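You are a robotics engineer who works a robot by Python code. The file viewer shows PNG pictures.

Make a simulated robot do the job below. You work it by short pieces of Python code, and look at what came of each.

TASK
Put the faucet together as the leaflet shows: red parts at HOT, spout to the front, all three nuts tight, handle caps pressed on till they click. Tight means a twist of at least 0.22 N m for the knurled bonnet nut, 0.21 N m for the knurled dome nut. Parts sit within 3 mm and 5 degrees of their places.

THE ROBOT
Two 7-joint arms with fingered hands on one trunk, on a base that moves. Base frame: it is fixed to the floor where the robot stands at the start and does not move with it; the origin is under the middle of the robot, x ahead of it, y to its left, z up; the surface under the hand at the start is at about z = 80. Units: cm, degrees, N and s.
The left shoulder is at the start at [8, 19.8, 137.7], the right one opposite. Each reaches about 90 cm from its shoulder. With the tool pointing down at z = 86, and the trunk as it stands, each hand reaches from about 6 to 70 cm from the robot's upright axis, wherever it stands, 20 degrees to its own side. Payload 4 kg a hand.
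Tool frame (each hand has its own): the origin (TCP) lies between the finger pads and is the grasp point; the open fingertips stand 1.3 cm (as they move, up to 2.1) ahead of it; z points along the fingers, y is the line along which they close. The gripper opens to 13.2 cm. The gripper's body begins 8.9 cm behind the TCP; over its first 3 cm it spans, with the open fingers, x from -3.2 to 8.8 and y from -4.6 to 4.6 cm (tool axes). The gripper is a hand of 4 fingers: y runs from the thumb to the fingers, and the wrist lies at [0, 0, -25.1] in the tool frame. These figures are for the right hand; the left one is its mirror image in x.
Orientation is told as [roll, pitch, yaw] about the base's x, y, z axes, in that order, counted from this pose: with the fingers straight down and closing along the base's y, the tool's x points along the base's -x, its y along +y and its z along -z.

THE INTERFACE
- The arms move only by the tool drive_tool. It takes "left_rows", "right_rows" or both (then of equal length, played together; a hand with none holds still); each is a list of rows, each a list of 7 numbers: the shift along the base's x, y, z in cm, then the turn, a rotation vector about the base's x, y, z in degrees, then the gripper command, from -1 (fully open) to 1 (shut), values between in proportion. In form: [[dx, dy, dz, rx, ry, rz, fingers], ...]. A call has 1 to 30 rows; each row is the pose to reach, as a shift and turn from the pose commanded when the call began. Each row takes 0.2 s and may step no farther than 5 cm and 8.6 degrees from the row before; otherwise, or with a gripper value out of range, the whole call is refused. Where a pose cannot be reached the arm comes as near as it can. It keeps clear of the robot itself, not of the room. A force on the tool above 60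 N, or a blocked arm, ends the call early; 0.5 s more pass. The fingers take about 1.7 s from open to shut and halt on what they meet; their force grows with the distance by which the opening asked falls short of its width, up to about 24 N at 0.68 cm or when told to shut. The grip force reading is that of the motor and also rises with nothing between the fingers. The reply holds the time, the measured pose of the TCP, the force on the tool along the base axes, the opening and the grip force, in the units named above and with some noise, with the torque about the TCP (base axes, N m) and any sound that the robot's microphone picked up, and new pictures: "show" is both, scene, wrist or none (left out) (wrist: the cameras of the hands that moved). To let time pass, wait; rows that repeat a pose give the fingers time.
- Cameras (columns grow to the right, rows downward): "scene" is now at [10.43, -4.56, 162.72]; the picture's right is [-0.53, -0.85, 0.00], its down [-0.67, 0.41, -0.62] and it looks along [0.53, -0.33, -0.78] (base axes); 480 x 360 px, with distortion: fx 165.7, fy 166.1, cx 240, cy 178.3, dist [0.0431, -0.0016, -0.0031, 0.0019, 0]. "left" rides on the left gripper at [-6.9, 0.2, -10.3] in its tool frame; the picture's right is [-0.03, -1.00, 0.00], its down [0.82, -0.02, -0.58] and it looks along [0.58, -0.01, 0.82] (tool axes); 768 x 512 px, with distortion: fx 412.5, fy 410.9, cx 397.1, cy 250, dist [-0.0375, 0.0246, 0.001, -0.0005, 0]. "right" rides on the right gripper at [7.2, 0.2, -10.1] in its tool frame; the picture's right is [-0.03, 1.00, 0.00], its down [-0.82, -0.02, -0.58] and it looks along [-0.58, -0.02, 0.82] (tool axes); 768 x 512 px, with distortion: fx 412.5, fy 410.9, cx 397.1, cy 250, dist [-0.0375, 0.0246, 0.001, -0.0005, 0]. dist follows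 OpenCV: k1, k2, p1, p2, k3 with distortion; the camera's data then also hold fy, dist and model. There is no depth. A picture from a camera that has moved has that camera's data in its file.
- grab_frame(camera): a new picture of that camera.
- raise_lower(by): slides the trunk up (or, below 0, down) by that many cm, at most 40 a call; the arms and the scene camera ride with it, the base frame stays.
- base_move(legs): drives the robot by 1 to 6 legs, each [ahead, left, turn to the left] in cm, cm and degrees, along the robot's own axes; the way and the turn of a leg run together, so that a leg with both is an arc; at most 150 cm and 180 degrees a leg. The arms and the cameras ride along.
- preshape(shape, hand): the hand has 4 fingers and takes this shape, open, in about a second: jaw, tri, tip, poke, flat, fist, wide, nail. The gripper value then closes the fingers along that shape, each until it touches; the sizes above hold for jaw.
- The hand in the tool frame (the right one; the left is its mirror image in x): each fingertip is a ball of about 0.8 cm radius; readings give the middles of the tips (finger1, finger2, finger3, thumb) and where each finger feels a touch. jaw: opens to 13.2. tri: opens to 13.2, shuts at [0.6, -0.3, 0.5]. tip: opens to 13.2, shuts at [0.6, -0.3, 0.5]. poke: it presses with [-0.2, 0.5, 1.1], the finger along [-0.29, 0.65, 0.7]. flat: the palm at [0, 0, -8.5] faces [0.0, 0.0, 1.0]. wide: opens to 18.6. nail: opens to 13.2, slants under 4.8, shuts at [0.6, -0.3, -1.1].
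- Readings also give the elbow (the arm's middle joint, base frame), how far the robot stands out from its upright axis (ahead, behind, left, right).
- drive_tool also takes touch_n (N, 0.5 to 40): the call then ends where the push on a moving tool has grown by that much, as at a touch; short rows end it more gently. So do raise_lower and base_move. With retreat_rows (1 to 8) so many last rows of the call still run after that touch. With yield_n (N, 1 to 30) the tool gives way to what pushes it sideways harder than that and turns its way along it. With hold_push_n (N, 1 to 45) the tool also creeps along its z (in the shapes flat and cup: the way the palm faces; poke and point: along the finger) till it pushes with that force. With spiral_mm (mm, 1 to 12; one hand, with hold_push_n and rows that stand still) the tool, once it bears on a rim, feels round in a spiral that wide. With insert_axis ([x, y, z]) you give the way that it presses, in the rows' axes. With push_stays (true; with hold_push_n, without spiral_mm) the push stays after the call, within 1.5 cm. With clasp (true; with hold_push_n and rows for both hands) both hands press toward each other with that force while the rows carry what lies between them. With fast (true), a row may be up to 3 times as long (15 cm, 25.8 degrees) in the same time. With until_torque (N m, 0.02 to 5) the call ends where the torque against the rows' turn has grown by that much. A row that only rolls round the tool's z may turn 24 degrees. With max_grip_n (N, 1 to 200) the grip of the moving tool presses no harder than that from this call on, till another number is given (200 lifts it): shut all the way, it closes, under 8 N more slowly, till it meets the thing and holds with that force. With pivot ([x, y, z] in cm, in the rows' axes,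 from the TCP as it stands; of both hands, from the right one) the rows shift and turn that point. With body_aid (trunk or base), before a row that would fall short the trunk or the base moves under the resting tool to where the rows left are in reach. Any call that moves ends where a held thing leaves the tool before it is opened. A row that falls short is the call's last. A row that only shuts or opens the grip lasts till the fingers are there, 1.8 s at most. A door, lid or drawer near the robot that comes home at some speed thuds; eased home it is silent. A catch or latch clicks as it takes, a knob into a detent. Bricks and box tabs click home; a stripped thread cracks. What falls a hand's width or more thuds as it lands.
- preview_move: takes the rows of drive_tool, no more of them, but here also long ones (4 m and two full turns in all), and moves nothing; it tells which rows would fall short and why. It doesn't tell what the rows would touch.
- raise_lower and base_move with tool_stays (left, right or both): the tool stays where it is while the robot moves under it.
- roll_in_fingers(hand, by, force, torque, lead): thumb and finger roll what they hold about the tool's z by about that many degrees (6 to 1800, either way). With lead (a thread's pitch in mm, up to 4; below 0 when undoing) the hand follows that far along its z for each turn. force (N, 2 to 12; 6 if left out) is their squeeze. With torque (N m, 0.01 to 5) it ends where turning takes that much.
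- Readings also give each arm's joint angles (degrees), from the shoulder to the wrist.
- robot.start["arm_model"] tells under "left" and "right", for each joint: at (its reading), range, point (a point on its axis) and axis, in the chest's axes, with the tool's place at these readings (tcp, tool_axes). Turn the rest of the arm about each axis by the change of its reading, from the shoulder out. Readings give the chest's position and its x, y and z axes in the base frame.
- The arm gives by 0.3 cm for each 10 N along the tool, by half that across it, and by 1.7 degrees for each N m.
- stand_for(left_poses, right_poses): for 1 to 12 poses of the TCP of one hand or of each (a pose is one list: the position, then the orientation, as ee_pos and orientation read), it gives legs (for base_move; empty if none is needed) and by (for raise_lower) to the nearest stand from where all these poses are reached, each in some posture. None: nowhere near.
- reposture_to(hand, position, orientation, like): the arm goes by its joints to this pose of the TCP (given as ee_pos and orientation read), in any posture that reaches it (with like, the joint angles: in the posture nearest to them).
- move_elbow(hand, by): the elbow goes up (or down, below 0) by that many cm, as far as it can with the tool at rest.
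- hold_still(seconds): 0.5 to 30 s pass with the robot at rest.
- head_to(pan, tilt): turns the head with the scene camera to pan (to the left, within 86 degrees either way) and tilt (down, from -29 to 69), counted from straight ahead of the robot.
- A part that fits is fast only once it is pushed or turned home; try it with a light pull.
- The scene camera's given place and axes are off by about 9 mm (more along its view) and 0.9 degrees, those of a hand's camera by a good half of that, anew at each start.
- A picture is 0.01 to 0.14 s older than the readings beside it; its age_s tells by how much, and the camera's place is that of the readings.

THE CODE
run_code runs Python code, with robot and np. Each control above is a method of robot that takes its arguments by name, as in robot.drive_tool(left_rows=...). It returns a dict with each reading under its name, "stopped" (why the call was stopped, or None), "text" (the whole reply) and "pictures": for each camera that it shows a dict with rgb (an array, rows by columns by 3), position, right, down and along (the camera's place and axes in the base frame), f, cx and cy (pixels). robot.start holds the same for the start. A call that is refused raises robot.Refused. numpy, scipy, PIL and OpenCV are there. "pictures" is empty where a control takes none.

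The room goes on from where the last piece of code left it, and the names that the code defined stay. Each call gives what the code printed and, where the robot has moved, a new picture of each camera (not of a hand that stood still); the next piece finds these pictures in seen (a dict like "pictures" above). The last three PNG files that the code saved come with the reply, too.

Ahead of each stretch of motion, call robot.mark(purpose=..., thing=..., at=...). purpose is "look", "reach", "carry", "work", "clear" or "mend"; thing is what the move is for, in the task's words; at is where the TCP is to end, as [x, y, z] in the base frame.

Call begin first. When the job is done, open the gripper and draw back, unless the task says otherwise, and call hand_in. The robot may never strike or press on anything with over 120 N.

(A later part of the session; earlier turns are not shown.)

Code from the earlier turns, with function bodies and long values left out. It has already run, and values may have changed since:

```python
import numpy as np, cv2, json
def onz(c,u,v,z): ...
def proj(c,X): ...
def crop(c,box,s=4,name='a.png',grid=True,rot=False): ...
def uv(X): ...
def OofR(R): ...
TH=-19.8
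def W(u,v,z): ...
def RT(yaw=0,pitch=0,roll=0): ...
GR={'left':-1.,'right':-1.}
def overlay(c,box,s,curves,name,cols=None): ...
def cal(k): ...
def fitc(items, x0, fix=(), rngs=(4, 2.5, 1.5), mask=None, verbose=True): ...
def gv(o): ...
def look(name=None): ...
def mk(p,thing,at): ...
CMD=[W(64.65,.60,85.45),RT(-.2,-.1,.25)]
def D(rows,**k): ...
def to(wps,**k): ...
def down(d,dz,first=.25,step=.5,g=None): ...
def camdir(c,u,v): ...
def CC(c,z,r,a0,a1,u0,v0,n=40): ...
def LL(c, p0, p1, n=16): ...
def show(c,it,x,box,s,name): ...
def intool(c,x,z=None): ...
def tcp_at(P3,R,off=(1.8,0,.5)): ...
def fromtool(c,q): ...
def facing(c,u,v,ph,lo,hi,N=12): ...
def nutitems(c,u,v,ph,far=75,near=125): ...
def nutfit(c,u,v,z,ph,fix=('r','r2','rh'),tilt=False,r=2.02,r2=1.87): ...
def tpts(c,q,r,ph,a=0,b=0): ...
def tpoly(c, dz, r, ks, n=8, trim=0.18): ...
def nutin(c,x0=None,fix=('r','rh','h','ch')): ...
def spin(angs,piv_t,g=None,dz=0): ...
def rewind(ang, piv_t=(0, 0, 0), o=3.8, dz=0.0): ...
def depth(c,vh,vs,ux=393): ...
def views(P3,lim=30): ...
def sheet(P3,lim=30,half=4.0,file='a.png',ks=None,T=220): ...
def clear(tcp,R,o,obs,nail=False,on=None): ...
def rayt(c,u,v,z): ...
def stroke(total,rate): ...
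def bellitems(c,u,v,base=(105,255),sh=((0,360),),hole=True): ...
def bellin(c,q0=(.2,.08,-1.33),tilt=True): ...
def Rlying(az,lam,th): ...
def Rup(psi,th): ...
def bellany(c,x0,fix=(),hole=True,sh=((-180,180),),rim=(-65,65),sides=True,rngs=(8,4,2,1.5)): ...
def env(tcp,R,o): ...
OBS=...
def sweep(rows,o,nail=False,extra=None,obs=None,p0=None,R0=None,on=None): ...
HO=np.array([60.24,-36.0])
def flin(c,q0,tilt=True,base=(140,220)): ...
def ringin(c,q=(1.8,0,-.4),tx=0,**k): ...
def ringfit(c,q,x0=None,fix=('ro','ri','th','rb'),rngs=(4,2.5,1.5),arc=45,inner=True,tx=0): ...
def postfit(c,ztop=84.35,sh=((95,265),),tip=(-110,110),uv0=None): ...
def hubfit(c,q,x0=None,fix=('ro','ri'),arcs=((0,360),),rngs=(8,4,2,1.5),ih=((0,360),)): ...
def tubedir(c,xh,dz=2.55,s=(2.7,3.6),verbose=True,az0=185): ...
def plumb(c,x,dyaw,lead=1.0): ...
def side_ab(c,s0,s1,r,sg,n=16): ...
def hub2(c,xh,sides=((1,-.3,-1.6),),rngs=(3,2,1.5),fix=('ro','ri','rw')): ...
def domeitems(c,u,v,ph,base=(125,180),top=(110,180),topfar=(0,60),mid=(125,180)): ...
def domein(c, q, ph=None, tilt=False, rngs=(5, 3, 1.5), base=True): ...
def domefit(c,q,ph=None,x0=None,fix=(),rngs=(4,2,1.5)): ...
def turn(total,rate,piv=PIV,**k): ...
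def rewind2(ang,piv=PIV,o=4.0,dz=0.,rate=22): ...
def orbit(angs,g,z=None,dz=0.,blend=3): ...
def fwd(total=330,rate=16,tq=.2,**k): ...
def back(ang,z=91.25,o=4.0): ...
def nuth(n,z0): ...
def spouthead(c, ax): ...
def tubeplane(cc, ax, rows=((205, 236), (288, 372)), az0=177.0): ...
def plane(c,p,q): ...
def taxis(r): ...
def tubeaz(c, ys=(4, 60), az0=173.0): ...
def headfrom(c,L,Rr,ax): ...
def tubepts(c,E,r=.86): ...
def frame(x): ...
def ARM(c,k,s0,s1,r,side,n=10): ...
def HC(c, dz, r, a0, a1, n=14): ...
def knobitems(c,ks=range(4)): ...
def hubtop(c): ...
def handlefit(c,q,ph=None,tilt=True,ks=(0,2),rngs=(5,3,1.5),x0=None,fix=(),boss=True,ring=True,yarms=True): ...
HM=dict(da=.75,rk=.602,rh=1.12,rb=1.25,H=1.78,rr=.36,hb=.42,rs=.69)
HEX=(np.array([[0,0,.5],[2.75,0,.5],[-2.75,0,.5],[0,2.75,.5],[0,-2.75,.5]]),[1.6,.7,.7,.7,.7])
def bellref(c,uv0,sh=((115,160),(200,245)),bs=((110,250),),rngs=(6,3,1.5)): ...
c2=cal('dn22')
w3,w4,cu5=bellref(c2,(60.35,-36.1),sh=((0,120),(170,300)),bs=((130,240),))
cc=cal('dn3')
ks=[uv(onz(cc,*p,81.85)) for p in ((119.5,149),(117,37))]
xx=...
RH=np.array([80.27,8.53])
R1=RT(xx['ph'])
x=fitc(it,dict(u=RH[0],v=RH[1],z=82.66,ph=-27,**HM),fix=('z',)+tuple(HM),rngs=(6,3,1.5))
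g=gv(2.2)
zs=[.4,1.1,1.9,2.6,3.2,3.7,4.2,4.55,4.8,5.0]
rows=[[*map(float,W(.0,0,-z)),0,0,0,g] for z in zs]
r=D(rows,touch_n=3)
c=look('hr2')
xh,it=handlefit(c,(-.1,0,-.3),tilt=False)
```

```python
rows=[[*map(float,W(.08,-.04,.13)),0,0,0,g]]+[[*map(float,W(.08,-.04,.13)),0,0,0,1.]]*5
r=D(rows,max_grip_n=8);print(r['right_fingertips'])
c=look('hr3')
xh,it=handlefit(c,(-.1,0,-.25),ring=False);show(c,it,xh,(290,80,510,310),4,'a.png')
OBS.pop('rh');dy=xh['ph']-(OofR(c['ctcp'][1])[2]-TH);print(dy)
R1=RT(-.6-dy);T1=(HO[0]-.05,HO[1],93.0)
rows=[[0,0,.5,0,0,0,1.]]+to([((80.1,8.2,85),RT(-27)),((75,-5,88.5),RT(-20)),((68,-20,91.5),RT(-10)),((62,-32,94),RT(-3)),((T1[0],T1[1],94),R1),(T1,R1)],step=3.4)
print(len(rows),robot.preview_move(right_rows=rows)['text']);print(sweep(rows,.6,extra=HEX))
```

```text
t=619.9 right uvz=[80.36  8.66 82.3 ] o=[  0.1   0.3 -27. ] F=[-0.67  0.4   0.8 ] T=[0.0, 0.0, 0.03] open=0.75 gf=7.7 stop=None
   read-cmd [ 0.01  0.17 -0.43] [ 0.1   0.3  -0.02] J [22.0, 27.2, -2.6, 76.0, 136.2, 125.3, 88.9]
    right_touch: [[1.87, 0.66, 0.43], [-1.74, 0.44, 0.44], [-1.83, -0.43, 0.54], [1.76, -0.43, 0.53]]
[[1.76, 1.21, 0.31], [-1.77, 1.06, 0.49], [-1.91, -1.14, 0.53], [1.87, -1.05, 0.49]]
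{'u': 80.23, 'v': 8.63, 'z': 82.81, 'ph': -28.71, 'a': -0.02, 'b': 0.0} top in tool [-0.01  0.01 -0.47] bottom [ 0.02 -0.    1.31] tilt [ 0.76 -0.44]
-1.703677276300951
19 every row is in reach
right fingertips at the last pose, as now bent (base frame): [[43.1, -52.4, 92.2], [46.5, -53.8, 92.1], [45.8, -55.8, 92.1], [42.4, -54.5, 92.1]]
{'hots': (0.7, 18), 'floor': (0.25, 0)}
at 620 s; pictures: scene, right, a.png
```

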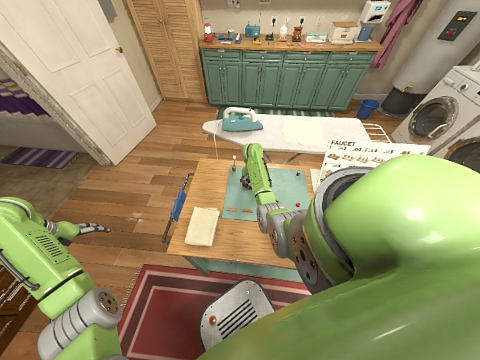

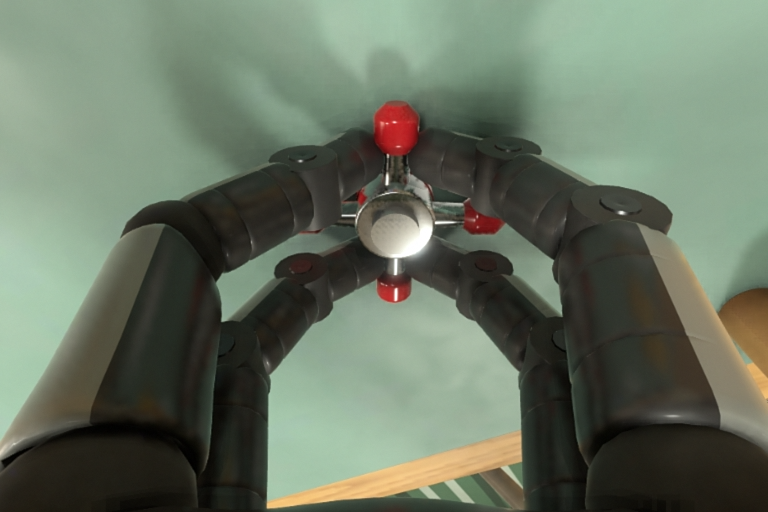

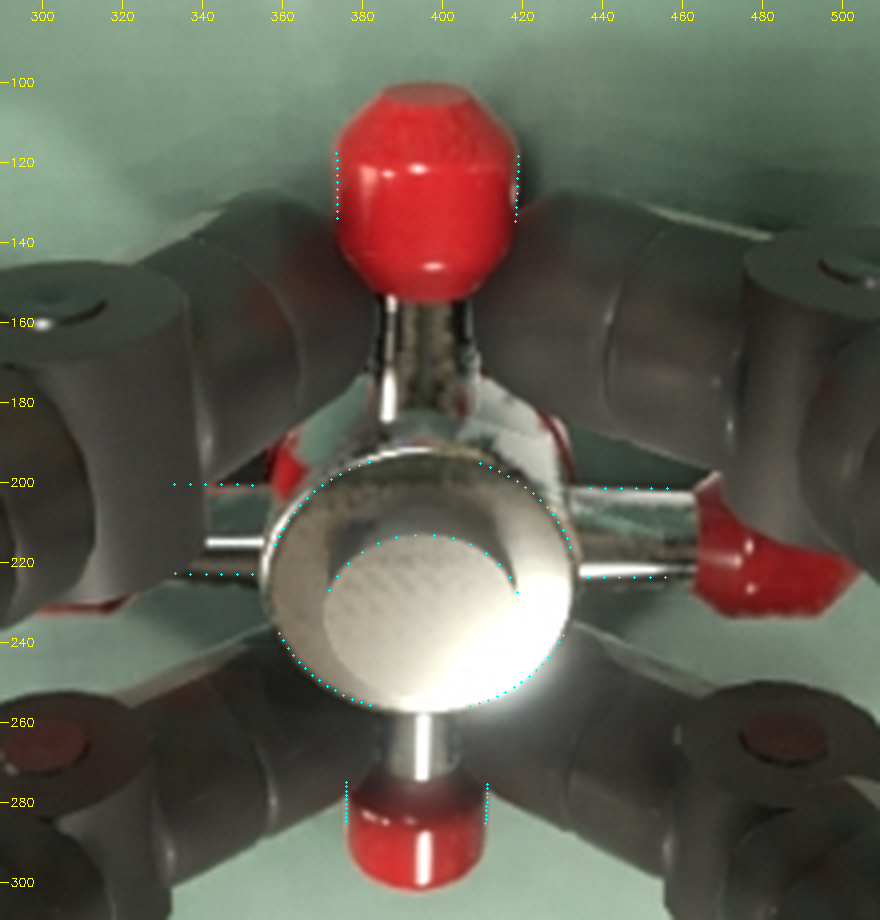

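```python
CMD[0]=CMD[0]+np.array([0,0,-.36])+W(-.03,.08,0)
rows=[[0,0,.5,0,0,0,1.]]+to([((80.1,8.2,85),RT(-27)),((75,-5,88.5),RT(-20)),((68,-20,91.5),RT(-10)),((62,-32,94),RT(-2)),((T1[0],T1[1],94),R1),(T1,R1)],step=3.4)
mk('carry','red cross handle',W(HO[0],HO[1],90.1))
r=D(rows);print(r['right_fingertips'])
c=look('hr4')
xh,it=handlefit(c,(-.03,0,-.4),ring=False);x1,x2,cu=bellref(c,(60.4,-36.0),sh=((130,165),(195,230)))
overlay(c,(280,40,510,310),4,cu+[proj(c,f(xh)) for _,f in it],'a.png')
S=np.array([uv(onz(c2,*p,90.0)) for p in ((701,180),(722,178.5),(713,195.5),(691.5,196))]);print(S.mean(0)[:2]-[w3['u'],w3['v']])
print([round((np.degrees(np.arctan2(*(S[(i+1)%4]-S[i])[1::-1]))+45)%90-45,1) for i in range(4)])
```

```text
t=622.0 right uvz=[75.29 -4.18 88.44] o=[  0.3   0.1 -20.1] F=[0.72 0.37 0.9 ] T=[0.0, 0.0, 0.0] open=0.0 gf=5.6 stop=stopped in row 9 (right hand): the held thing left the tool; the commanded pose is now the measured one
   read-cmd [0. 0. 0.] [0. 0. 0.] J [37.4, 9.2, 14.0, 92.7, 113.4, 155.9, 43.9]
    stopped in row 9 (right hand): the held thing left the tool; the commanded pose is now the measured one
[[1.88, 0.84, 0.51], [-1.82, 0.55, 0.54], [-1.77, -0.78, 0.58], [1.77, -0.65, 0.57]]
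{'u': 75.03, 'v': -4.39, 'z': 88.96, 'ph': -15.17, 'a': 0.37, 'b': 0.17} top in tool [ 0.14 -0.1  -0.45] bottom [-0.34  0.38  1.2 ] tilt [-16.22  15.93]
shoulder 60.4 -36.0 [  3.03 -34.81  -1.68] base 60.4 -36.0 [  3.03 -34.81  -1.68]
[-0.    0.06]
[np.float64(9.8), np.float64(3.5), np.float64(6.7), np.float64(-1.7)]
at 622 s; pictures: scene, right, a.png
```

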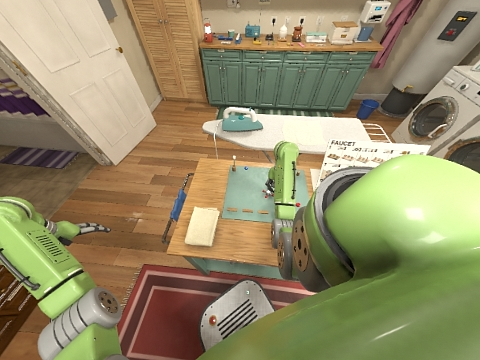

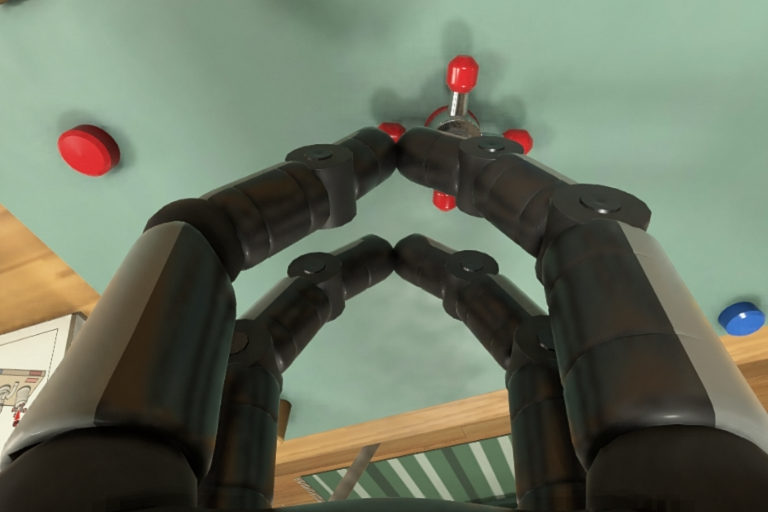

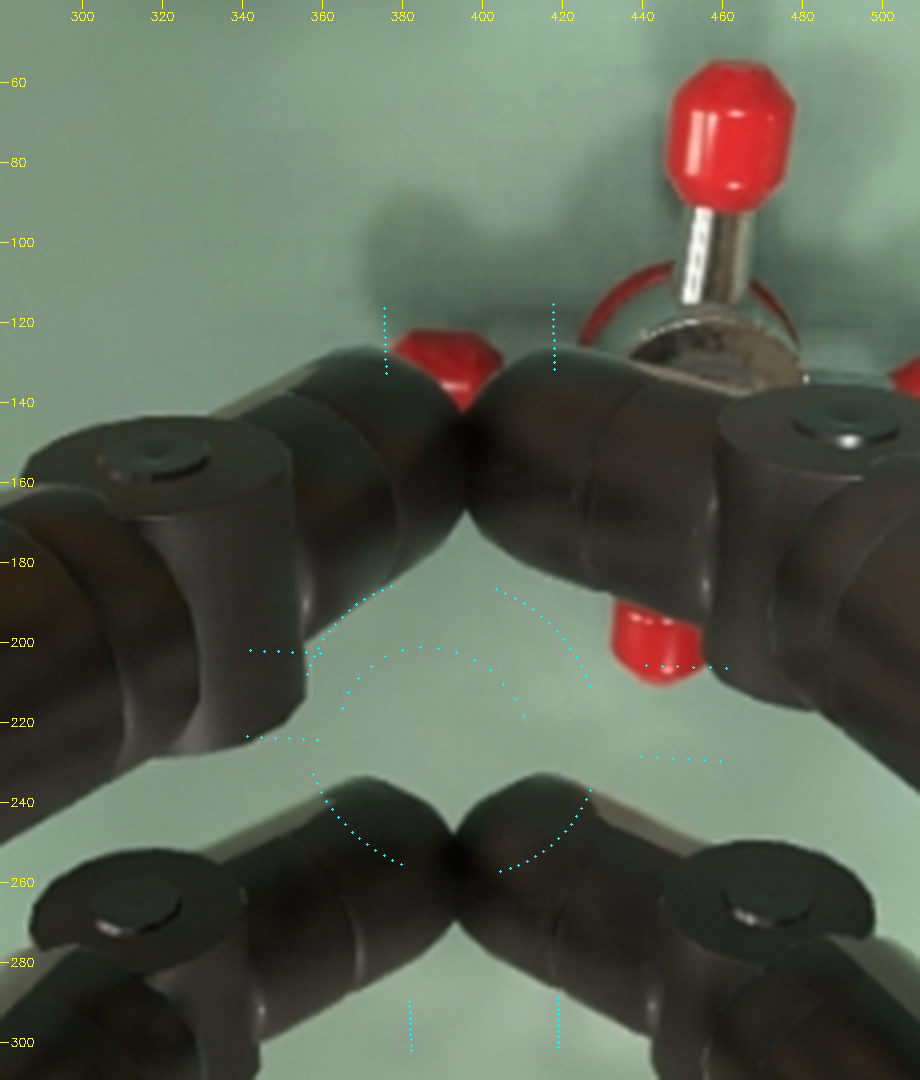

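```python
ks=np.array([uv(onz(c,*p,81.85)) for p in ((462,74),(444,199))]);print(ks);ctr=ks.mean(0);ph=np.degrees(np.arctan2(*(ks[1]-ks[0])[1::-1]));print(ctr,ph)
it=knobitems(c,(2,))+[HC(c,0,'rh',130,160),HC(c,0,'rh',200,235),HC(c,'-H','rb',120,158),HC(c,'-H','rb',202,235)]+[ARM(c,2,1.3,1.9,'rr',s,6) for s in (1,-1)]
x=fitc(it,dict(u=ctr[0],v=ctr[1],z=82.66,ph=ph,**HM),fix=('z',)+tuple(HM),rngs=(4,2,1.5));show(c,it,x,(370,45,545,220),5,'a.png')
R1=RT(x['ph']+45);T1=tcp_at((x['u'],x['v'],86.0),R1,(1.88,0,.5));print(T1)
g=gv(4.8)
rows=to([(T1,R1,g)],step=3);rows=[r_[:6]+[g] for r_ in rows]
print(len(rows),robot.preview_move(right_rows=rows)['text'])
```

```text
[[73.58 -0.83 81.85]
 [78.73 -3.17 81.85]]
[76.16 -2.   81.85] -24.424368469136706
{'u': 76.092, 'v': -2.006, 'z': 82.66, 'ph': -25.289, 'da': 0.852, 'rk': 0.61, 'rh': 1.125, 'rb': 1.25, 'H': 1.78, 'rr': 0.345, 'hb': 0.383, 'rs': 0.705} n 68 med 0.22
[77.86 -1.37 86.5 ]
7 every row is in reach
right fingertips at the last pose, as now bent (base frame): [[70.9, -26.9, 86.0], [74.5, -27.1, 86.0], [74.5, -28.5, 86.0], [70.9, -28.3, 86.0]]
at 622 s; pictures: scene, a.png
```

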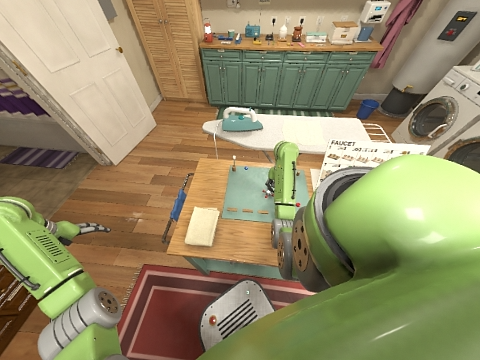

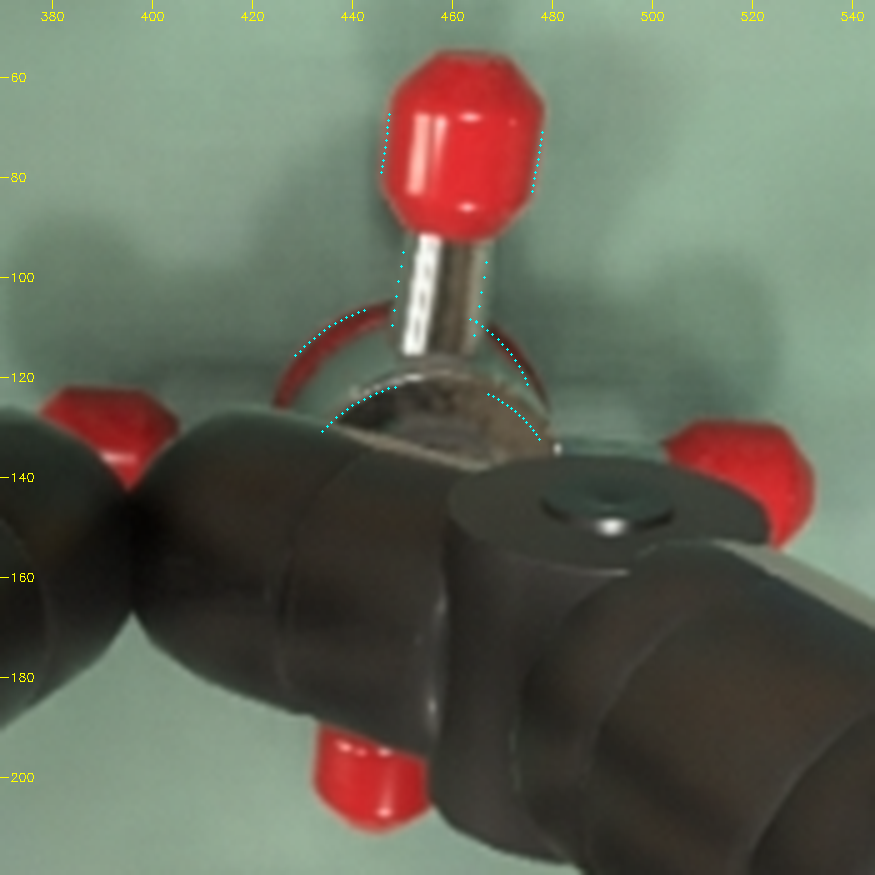

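```python
R1=RT(20.0);T1=tcp_at((76.12,-2.0,84.6),R1,(1.88,0,.5));g=gv(3.0)
rows=to([(T1+[0,0,1],RT(10),g),(T1,R1,g)],step=3);rows=[r_[:6]+[g] for r_ in rows]
mk('mend','red cross handle',W(T1[0],T1[1],82.55))
r=D(rows);print(r['right_fingertips'])
c=look('hr5')
def handle45(c,q,ph,tilt=True,ks=range(4),rngs=(5,3,1.5),z=None,rods=True):
    P=fromtool(c,q)
    it=knobitems(c,ks)+hubtop(c)+[HC(c,'hb','rs',*(np.array([-70,70])+camdir(c,P[0],P[1])+180-ph))]
    if rods: it+=[ARM(c,k,1.35,1.9,'rr',s,5) for k in ks for s in (1,-1)]
    x=dict(u=P[0],v=P[1],z=P[2] if z is None else z,ph=ph,**HM)
    if tilt: x.update(a=0,b=0)
    x=fitc(it,x,fix=tuple(HM)+(() if z is None else ('z',)),rngs=rngs,verbose=False)
    o,e,f,nn=frame(x);R=c['ctcp'][1];nt=R.T@nn
    print({k:round(x[k],2) for k in x if k not in HM},'top in tool',intool(c,x),'bottom',intool(c,x)-x['H']*nt,'tilt',np.degrees(np.arctan2(-nt[:2],-nt[2])),'rel yaw',round(x['ph']-OofR(R)[2]+TH,1))
    return x,it
xh,it=handle45(c,(1.88,0,2.4),-25,tilt=False,z=82.66);show(c,it,xh,(290,30,510,250),4,'a.png')
```

```text
t=623.8 right uvz=[77.88 -1.51 85.15] o=[ 0.2  0.  20. ] F=[ 0.33  0.55 -0.2 ] T=[-0.01, 0.0, 0.06] open=2.85 gf=0.0 stop=None
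   read-cmd [-0.   -0.15  0.05] [0.2 0.  0. ] J [33.7, 14.4, 9.6, 84.6, 127.0, 139.1, 21.0]
[[1.76, 2.31, 0.46], [-1.74, 2.25, 0.49], [-1.81, -2.28, 0.59], [1.87, -2.33, 0.63]]
{'u': 76.04, 'v': -2.04, 'z': 82.66, 'ph': -25.38} top in tool [1.85 0.1  2.5 ] bottom [1.85 0.1  4.28] tilt [ 0.   -0.17] rel yaw -45.3
at 624 s; pictures: scene, right, a.png
```

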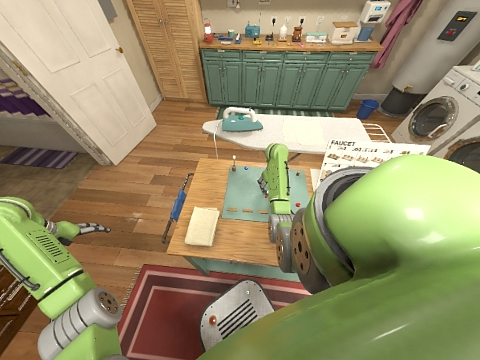

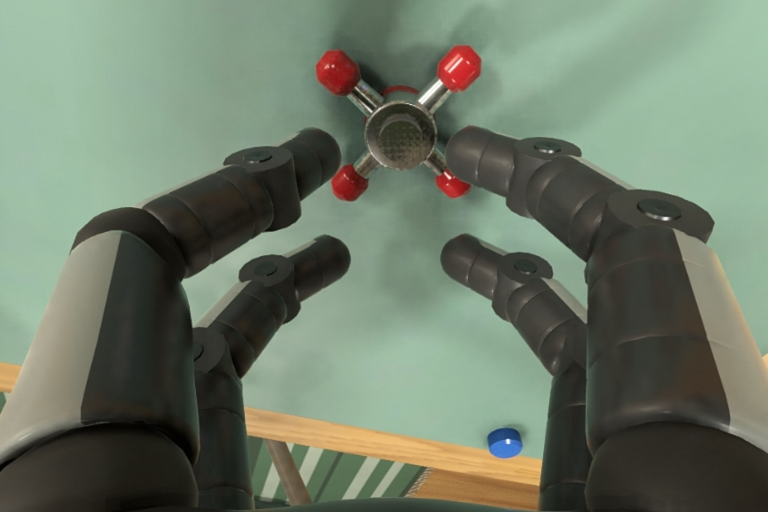

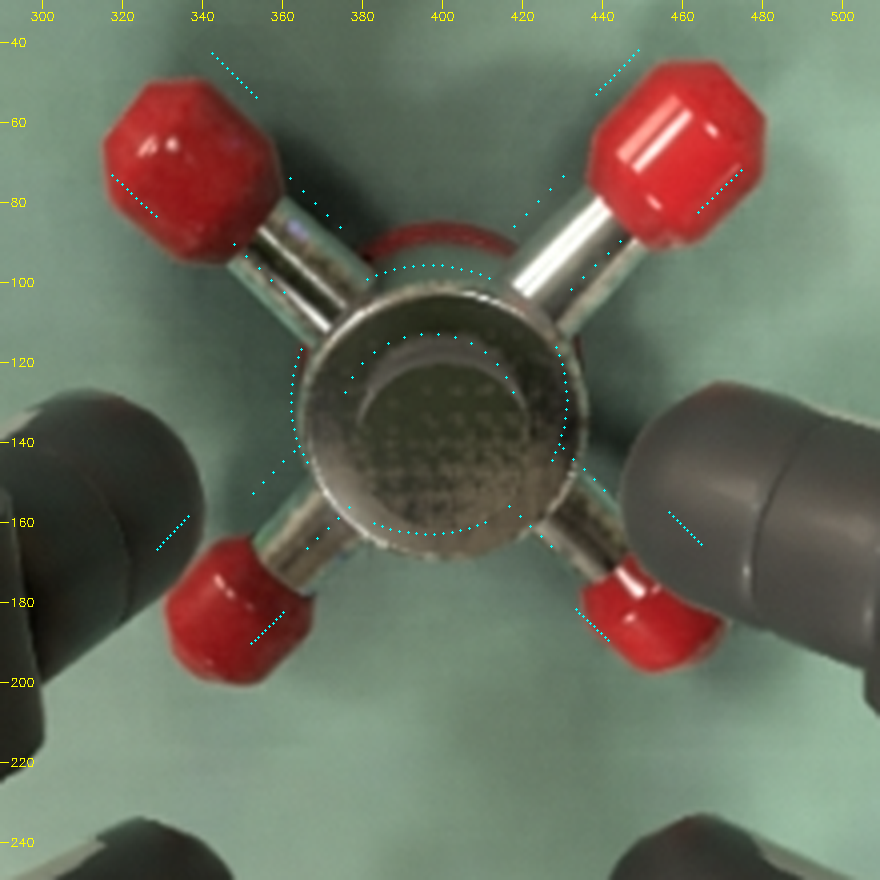

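```python
q=rayt(c,400.5,134.5,2.5);print(q)
xh,it=handle45(c,q,-25,tilt=False,z=82.66);show(c,it,xh,(290,30,510,250),4,'a.png')
```

```text
[1.73 0.22 2.5 ]
{'u': 76.23, 'v': -1.86, 'z': 82.66, 'ph': -23.96} top in tool [1.61 0.21 2.5 ] bottom [1.61 0.21 4.28] tilt [ 0.   -0.17] rel yaw -43.9
at 624 s; pictures: a.png
```

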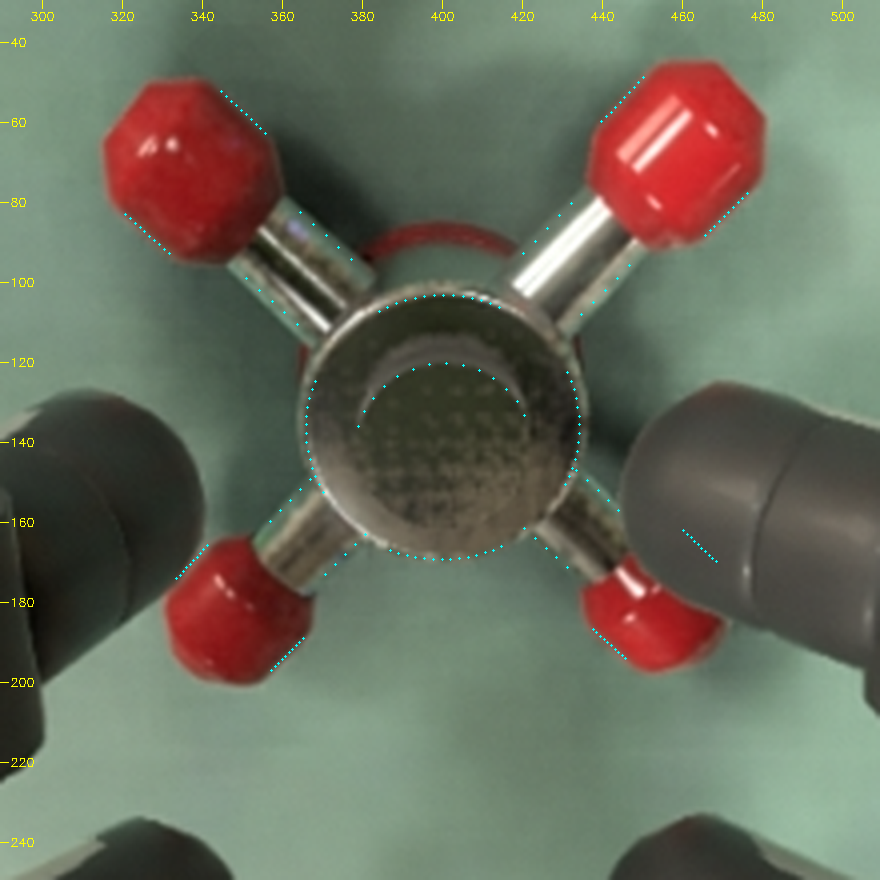

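```python
rows=[[*map(float,W(.16,.18,-z)),0,0,1.1,g] for z in (.3,.8,1.3,1.75,2.1,2.4,2.55)]
r=D(rows,touch_n=2.5);print(r['right_fingertips'])
c=look('hr6')
xh,it=handle45(c,(1.85,.03,-.1),-24,tilt=False,z=82.66,ks=(1,2,3,0));show(c,it,xh,(290,50,510,270),4,'a.png')
```

```text
t=625.6 right uvz=[77.92 -1.28 82.68] o=[ 0.1  0.  21. ] F=[-0.95 -0.02 -1.2 ] T=[0.02, -0.01, 0.0] open=2.85 gf=0.1 stop=None
   read-cmd [-0.13 -0.1   0.13] [ 0.1  0.  -0.1] J [33.5, 15.4, 6.4, 82.6, 132.2, 131.6, 25.6]
[[1.76, 2.31, 0.46], [-1.74, 2.25, 0.49], [-1.81, -2.28, 0.59], [1.87, -2.33, 0.63]]
{'u': 76.12, 'v': -1.89, 'z': 82.66, 'ph': -23.91} top in tool [ 1.86  0.14 -0.17] bottom [1.86 0.13 1.61] tilt [-0.06 -0.17] rel yaw -44.8
at 626 s; pictures: scene, right, a.png
```

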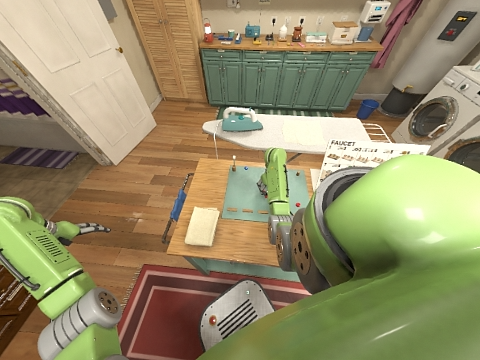

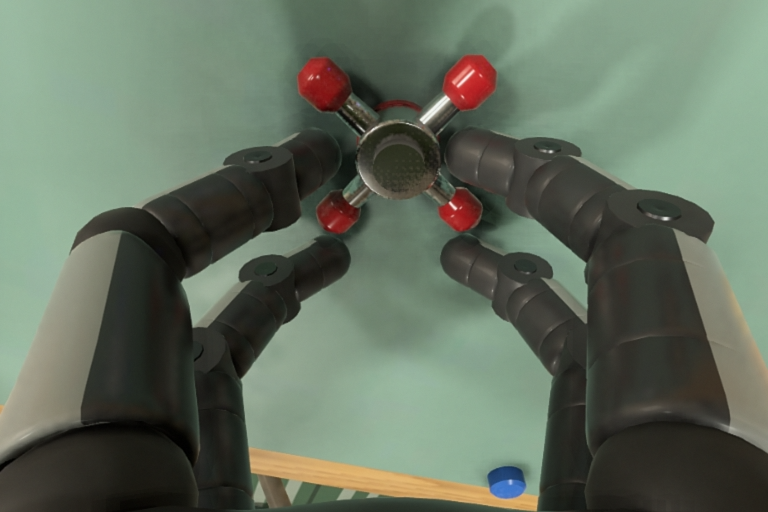

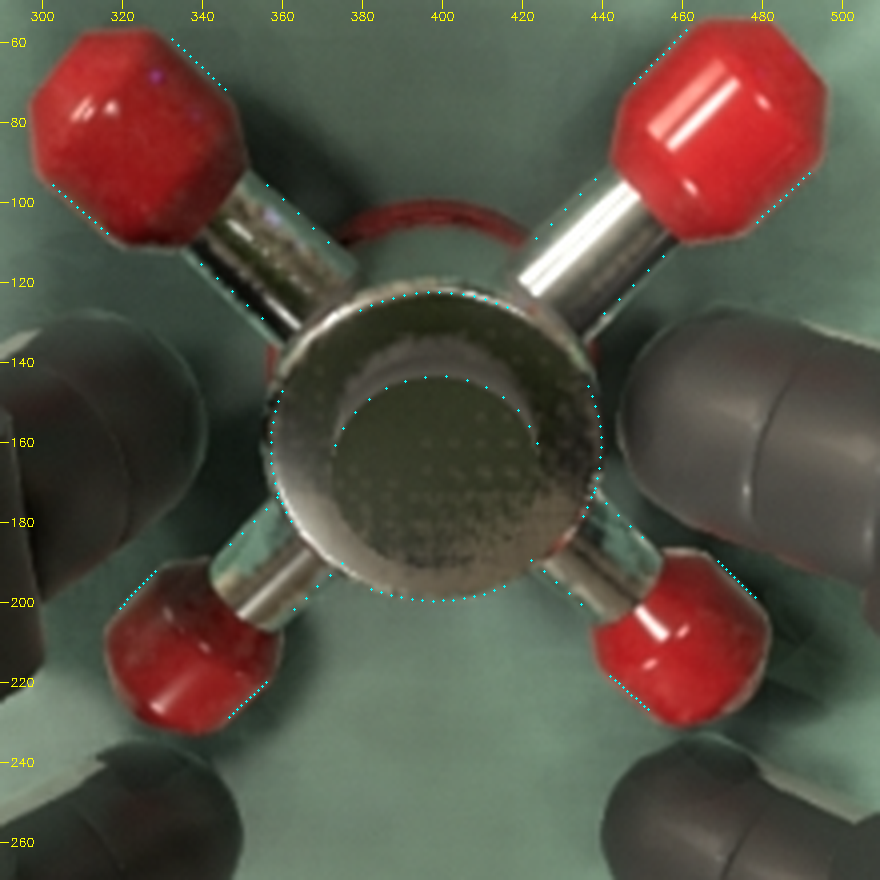

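```python
s_=[*map(float,W(-.03,.08,-.05))]
rows=[s_+[0,0,0,g]]+[s_+[0,0,0,1.]]*5+[[s_[0],s_[1],z,0,0,0,1.] for z in (.3,.9,1.5)]
r=D(rows,max_grip_n=10);print(r['right_fingertips'])
c=look('hr7')
xh,it=handle45(c,(1.85,.05,-.17),-24,ks=(1,2,3,0));show(c,it,xh,(290,50,510,270),4,'a.png')
```

```text
t=628.3 right uvz=[78.01 -1.2  84.08] o=[ 0.  -0.1 21. ] F=[-0.27 -0.42 -0.4 ] T=[0.02, -0.03, -0.01] open=1.1 gf=9.9 stop=None
   read-cmd [-0.01 -0.1   0.03] [ 0.  -0.1 -0.1] J [33.3, 14.9, 8.4, 83.6, 129.3, 135.9, 22.8]
    right_touch: [[1.82, 1.28, 0.47], -, -, [1.78, -1.09, 0.49]]
[[1.76, 1.67, 0.53], [-1.79, 0.54, 0.51], [-1.84, -0.53, 0.45], [1.8, -1.57, 0.58]]
{'u': 76.27, 'v': -1.74, 'z': 84.14, 'ph': -23.97, 'a': 0.03, 'b': 0.01} top in tool [ 1.77  0.02 -0.04] bottom [1.71 0.02 1.74] tilt [-1.95  0.  ] rel yaw -45.0
at 628 s; pictures: scene, right, a.png
```

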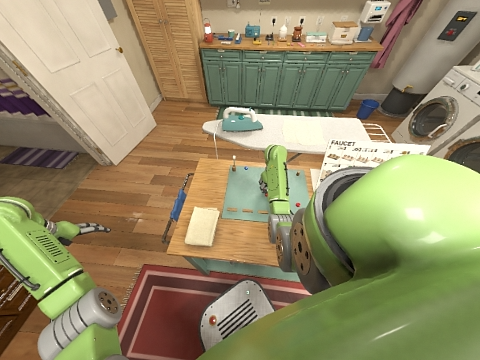

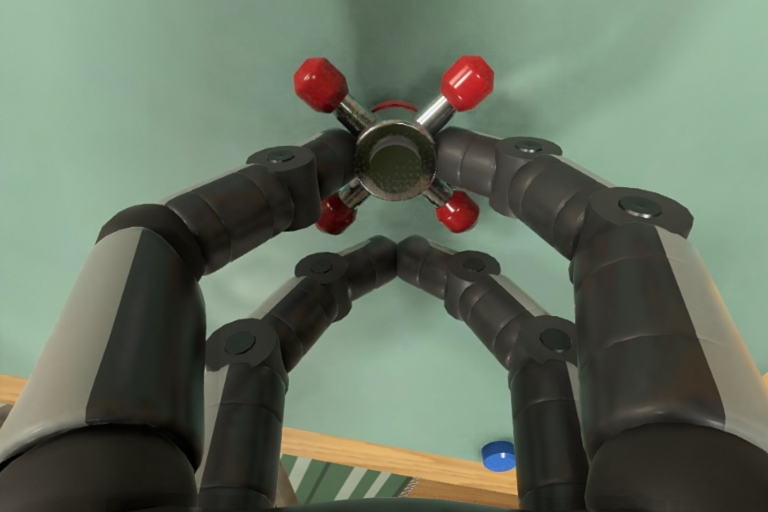

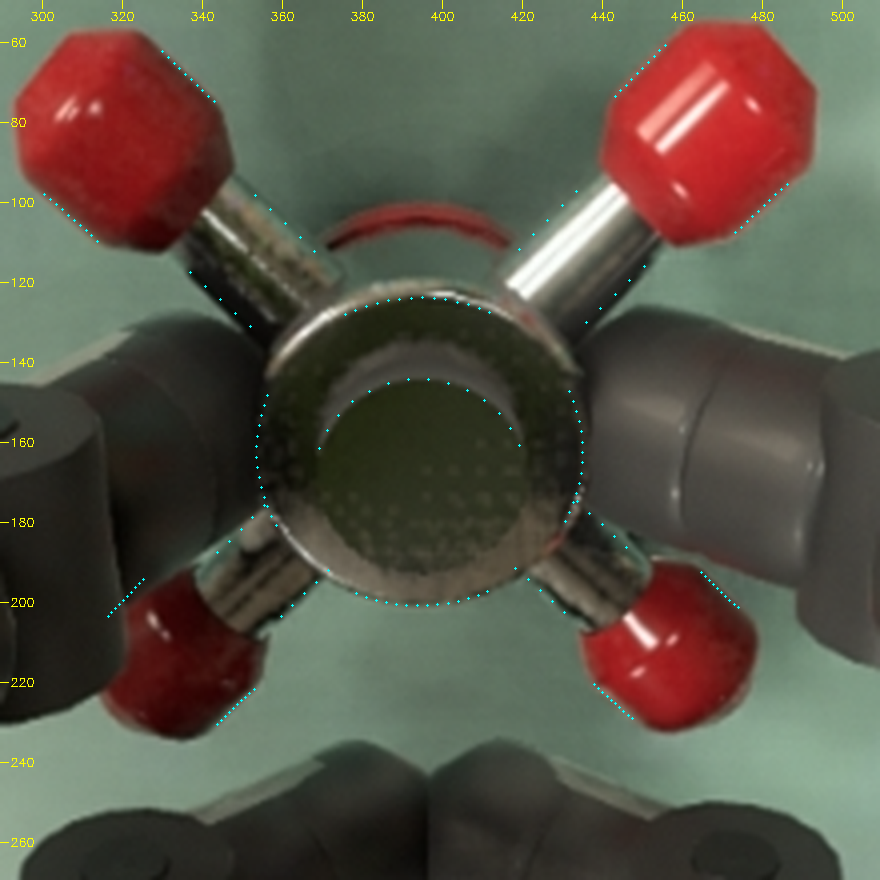

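```python
def stemfit(cc,u,v,ph=-1.):
    h=.345;cs=[(h,h),(-h,h),(-h,-h),(h,-h)]
    it=[LL(cc,(f'h*{a/h}',f'h*{b/h}',88.85),(f'h*{a/h}',f'h*{b/h}',89.9)) for a,b in cs if (np.array([a,b])@(uv(cc['position'])[:2]-[u,v]))>-.3*h*np.linalg.norm(uv(cc['position'])[:2]-[u,v])*2.5]
    it+=[LL(cc,(f'h*{cs[i][0]/h*(.8 if cs[i][0]!=cs[(i+1)%4][0] else 1)}',f'h*{cs[i][1]/h*(.8 if cs[i][1]!=cs[(i+1)%4][1] else 1)}','z'),(f'h*{cs[(i+1)%4][0]/h*(.8 if cs[i][0]!=cs[(i+1)%4][0] else 1)}',f'h*{cs[(i+1)%4][1]/h*(.8 if cs[i][1]!=cs[(i+1)%4][1] else 1)}','z')) for i in range(4)]
    x=fitc(it,dict(u=u,v=v,z=90.0,ph=ph,h=h),fix=('z',),rngs=(3,2,1.2));return x,it
for n,(u,v),box,f in (('dn19',(60.34,-35.91),(35,135,125,200),'a.png'),('dn22',(60.41,-36.14),(650,140,740,205),'b.png')):
    cc=cal(n);xs,it=stemfit(cc,u,v);show(cc,it,xs,box,10,f)
```

```text
{'u': 60.352, 'v': -35.902, 'z': 90.0, 'ph': 0.668, 'h': 0.345} n 105 med 0.12
{'u': 60.404, 'v': -36.143, 'z': 90.0, 'ph': 1.27, 'h': 0.339} n 104 med 0.15
at 628 s; pictures: a.png, b.png
```

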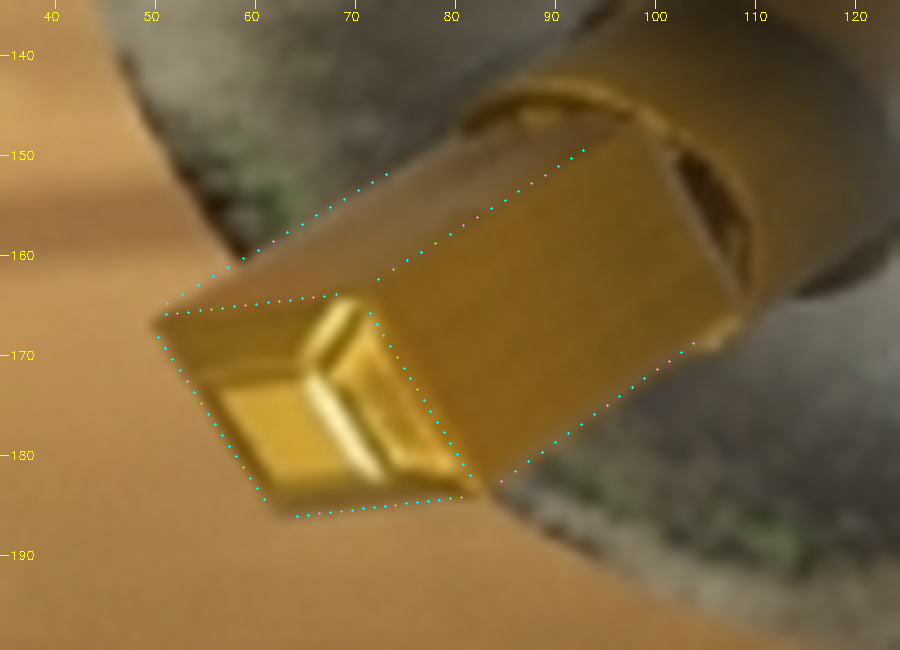

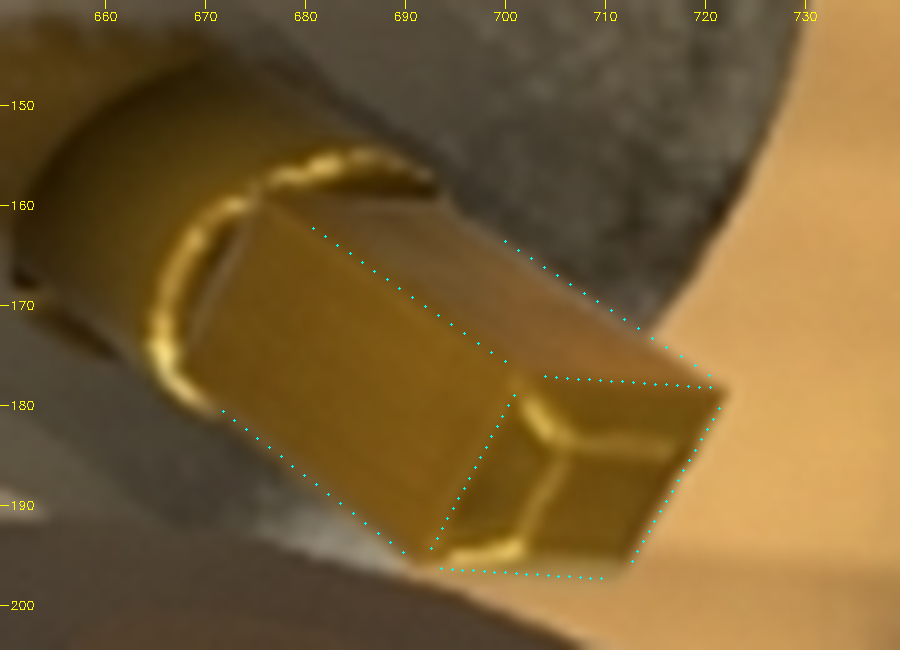

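```python
R1=RT(45.2);T1=tcp_at((60.35,-35.98,92.6),R1,(1.83,.03,.5))
HEX2=(np.array([[1.8,0,.7]]+[[1.8+1.94*a,1.94*b,.7] for a in (1,-1) for b in (1,-1)]),[1.5,.7,.7,.7,.7])
rows=to([((74,-12,86.5),RT(27)),((68.5,-23,90.5),RT(36)),((63.3,-31,93.9),RT(43)),((T1[0],T1[1],94),R1),(T1,R1)],step=3.0)
print(len(rows),robot.preview_move(right_rows=rows)['text']);print(sweep(rows,0,on=2,extra=HEX2))
mk('carry','red cross handle',W(T1[0],T1[1],90.3))
r=D(rows);print(r['right_fingertips'])
c=look('hr8')
xh,it=handle45(c,(1.83,.03,-.15),OofR(c['ctcp'][1])[2]-TH-45,ks=(1,2,3,0));crop(c,(280,0,520,260),4,'a.png')
```

```text
15 every row is in reach
right fingertips at the last pose, as now bent (base frame): [[43.8, -52.8, 92.6], [47.5, -52.3, 92.6], [48.0, -53.3, 92.6], [45.2, -55.8, 92.6]]
{'hots': (0.7, 14), 'floor': (1.27, 0)}
t=631.7 right uvz=[ 61.74 -34.79  93.25] o=[ 0.2 -0.3 45. ] F=[-1.04  1.11 -0.3 ] T=[0.01, -0.03, 0.01] open=1.16 gf=9.3 stop=None
   read-cmd [ 0.08 -0.09  0.15] [ 0.2 -0.3 -0.2] J [85.0, -7.2, 51.5, 72.1, 111.2, 158.5, -71.0]
    right_touch: [[1.74, 1.21, 0.49], -, -, [1.78, -1.06, 0.46]]
[[1.76, 1.67, 0.53], [-1.81, 0.57, 0.41], [-1.81, -0.46, 0.44], [1.8, -1.57, 0.58]]
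{'u': 60.46, 'v': -36.05, 'z': 93.25, 'ph': 0.38, 'a': 0.02, 'b': 0.03} top in tool [ 1.77  0.02 -0.09] bottom [1.72 0.03 1.69] tilt [-1.66  0.17] rel yaw -44.6
at 632 s; pictures: scene, right, a.png
```

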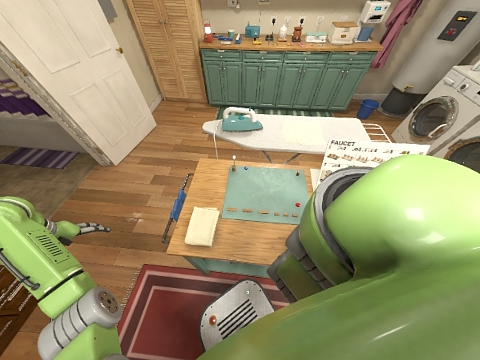

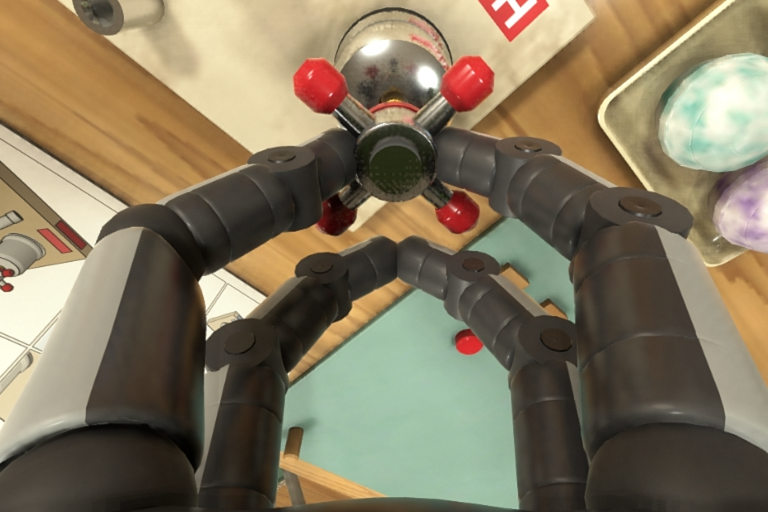

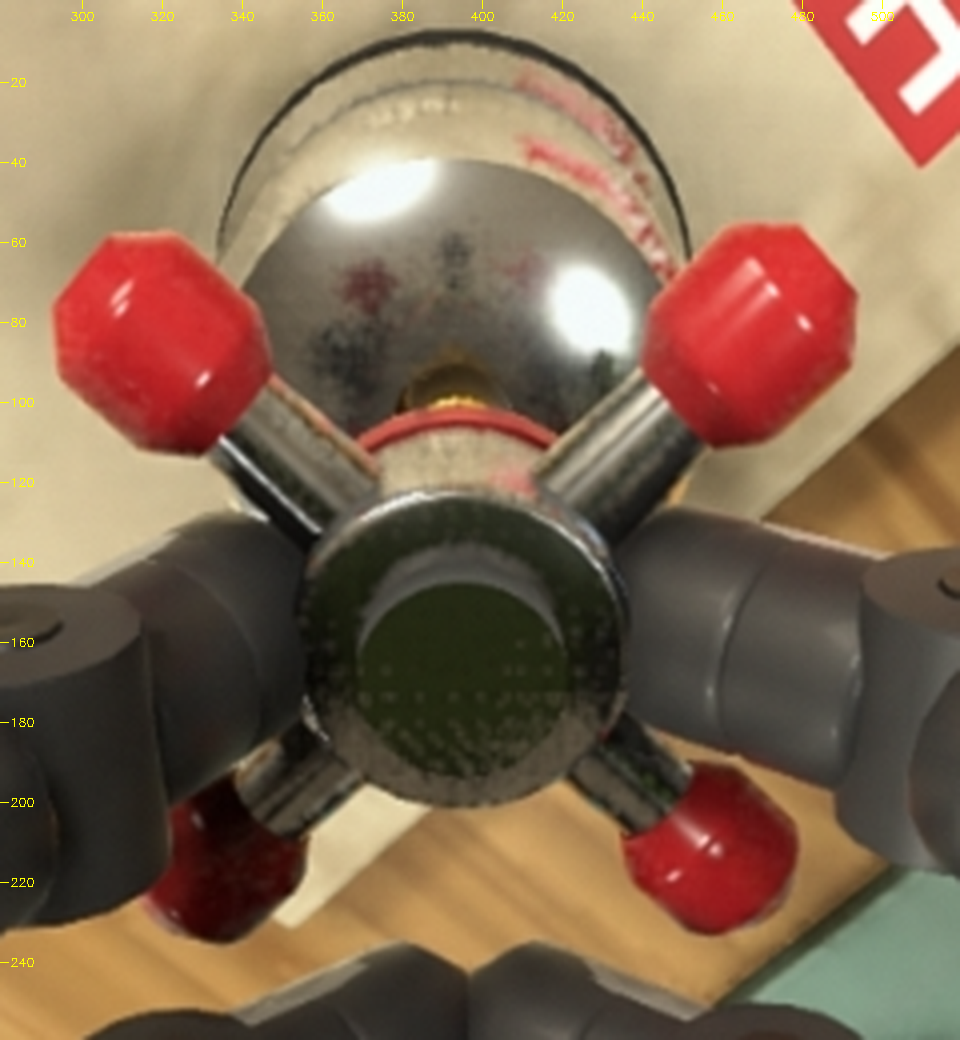

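```python
x1,x2,cu=bellref(c,(60.4,-36.02),sh=((120,240),),bs=((115,245),))
for n in ('hr6','hr8'):
    cc=cal(n);P=fromtool(cc,(1.83,.03,1.62));itr=[CC(cc,'z',1.25,148,212,*P[:2])];xr=fitc(itr,dict(u=P[0],v=P[1],z=P[2]),fix=('z',),rngs=(4,2,1.5),verbose=False);print(n,intool(cc,xr),xr)
its=[CC(c,'z',.49,130,230,60.4,-36)];xs=fitc(its,dict(u=x1['u'],v=x1['v']+.05,z=88.68),fix=('z',),rngs=(2,1.5));print(intool(c,xs))
overlay(c,(330,5,460,125),8,cu+[proj(c,f(xr)) for _,f in itr]+[proj(c,f(xs)) for _,f in its],'a.png')
```

```text
shoulder 60.43 -36.12 [ 1.85 -0.02  3.06] base 60.46 -36.09 [ 1.81 -0.02  3.06]
hr6 [1.85 0.12 1.62] {'u': 76.13679773194565, 'v': -1.8965275919035258, 'z': np.float64(80.87237017585961)}
hr8 [1.82 0.02 1.62] {'u': 60.421935833732675, 'v': -36.078060260106525, 'z': np.float64(91.53691909993053)}
{'u': 60.395, 'v': -36.097, 'z': 88.68} n 37 med 0.16
[1.87 0.02 4.48]
at 632 s; pictures: a.png
```

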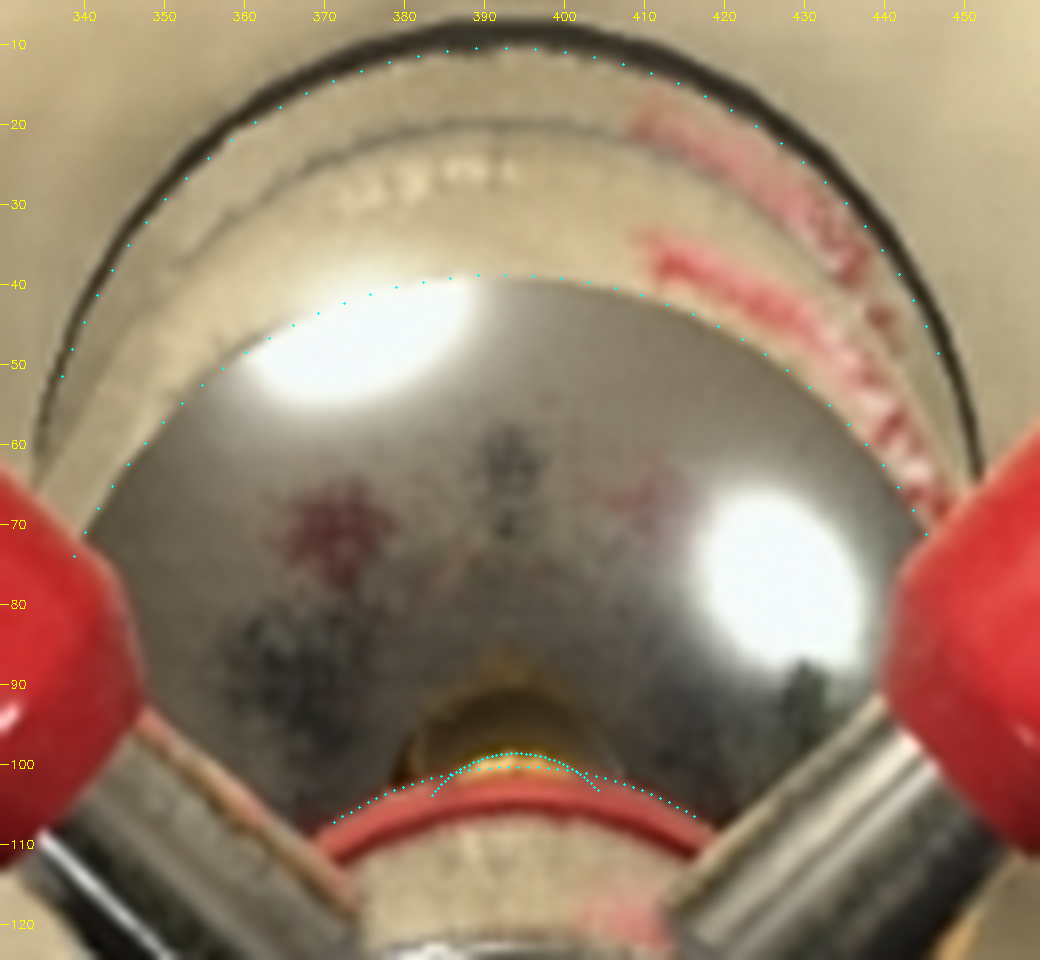

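```python
r=D(down((.03,-.04),3.1,first=.25,step=.4),touch_n=3);print(r['right_fingertips'])
c=look('hr9')
xh,it=handle45(c,(1.83,.03,-.15),OofR(c['ctcp'][1])[2]-TH-45,ks=(1,2,3,0));x1,x2,cu=bellref(c,(60.4,-36.05),sh=((140,220),),bs=((130,230),));crop(c,(280,0,520,260),4,'a.png')
```

```text
t=634.1 right uvz=[ 61.69 -34.92  90.27] o=[ 0.2 -0.2 45. ] F=[-0.75 -0.59  0.7 ] T=[0.03, 0.0, 0.0] open=1.15 gf=9.6 stop=stopped in row 9 (right hand): the force on the tool changed by as much as was asked; the commanded pose now lies on the row's line, as far along as the tool got
   read-cmd [0. 0. 0.] [0. 0. 0.] J [84.9, -5.3, 43.6, 74.8, 119.1, 149.2, -63.0]
    right_touch: [[1.76, 1.24, 0.51], -, -, [1.79, -1.11, 0.52]]
    stopped in row 9 (right hand): the force on the tool changed by as much as was asked; the commanded pose now lies on the row's line, as far along as the tool got
[[1.76, 1.67, 0.53], [-1.81, 0.57, 0.41], [-1.81, -0.46, 0.44], [1.8, -1.57, 0.58]]
{'u': 60.46, 'v': -36.03, 'z': 90.16, 'ph': 0.21, 'a': 0.03, 'b': 0.04} top in tool [1.71 0.05 0.  ] bottom [1.64 0.05 1.78] tilt [-2.32  0.25] rel yaw -44.7
shoulder 60.44 -36.13 [ 1.8  -0.01  0.06] base 60.48 -36.09 [ 1.74 -0.01  0.06]
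at 634 s; pictures: scene, right, a.png
```

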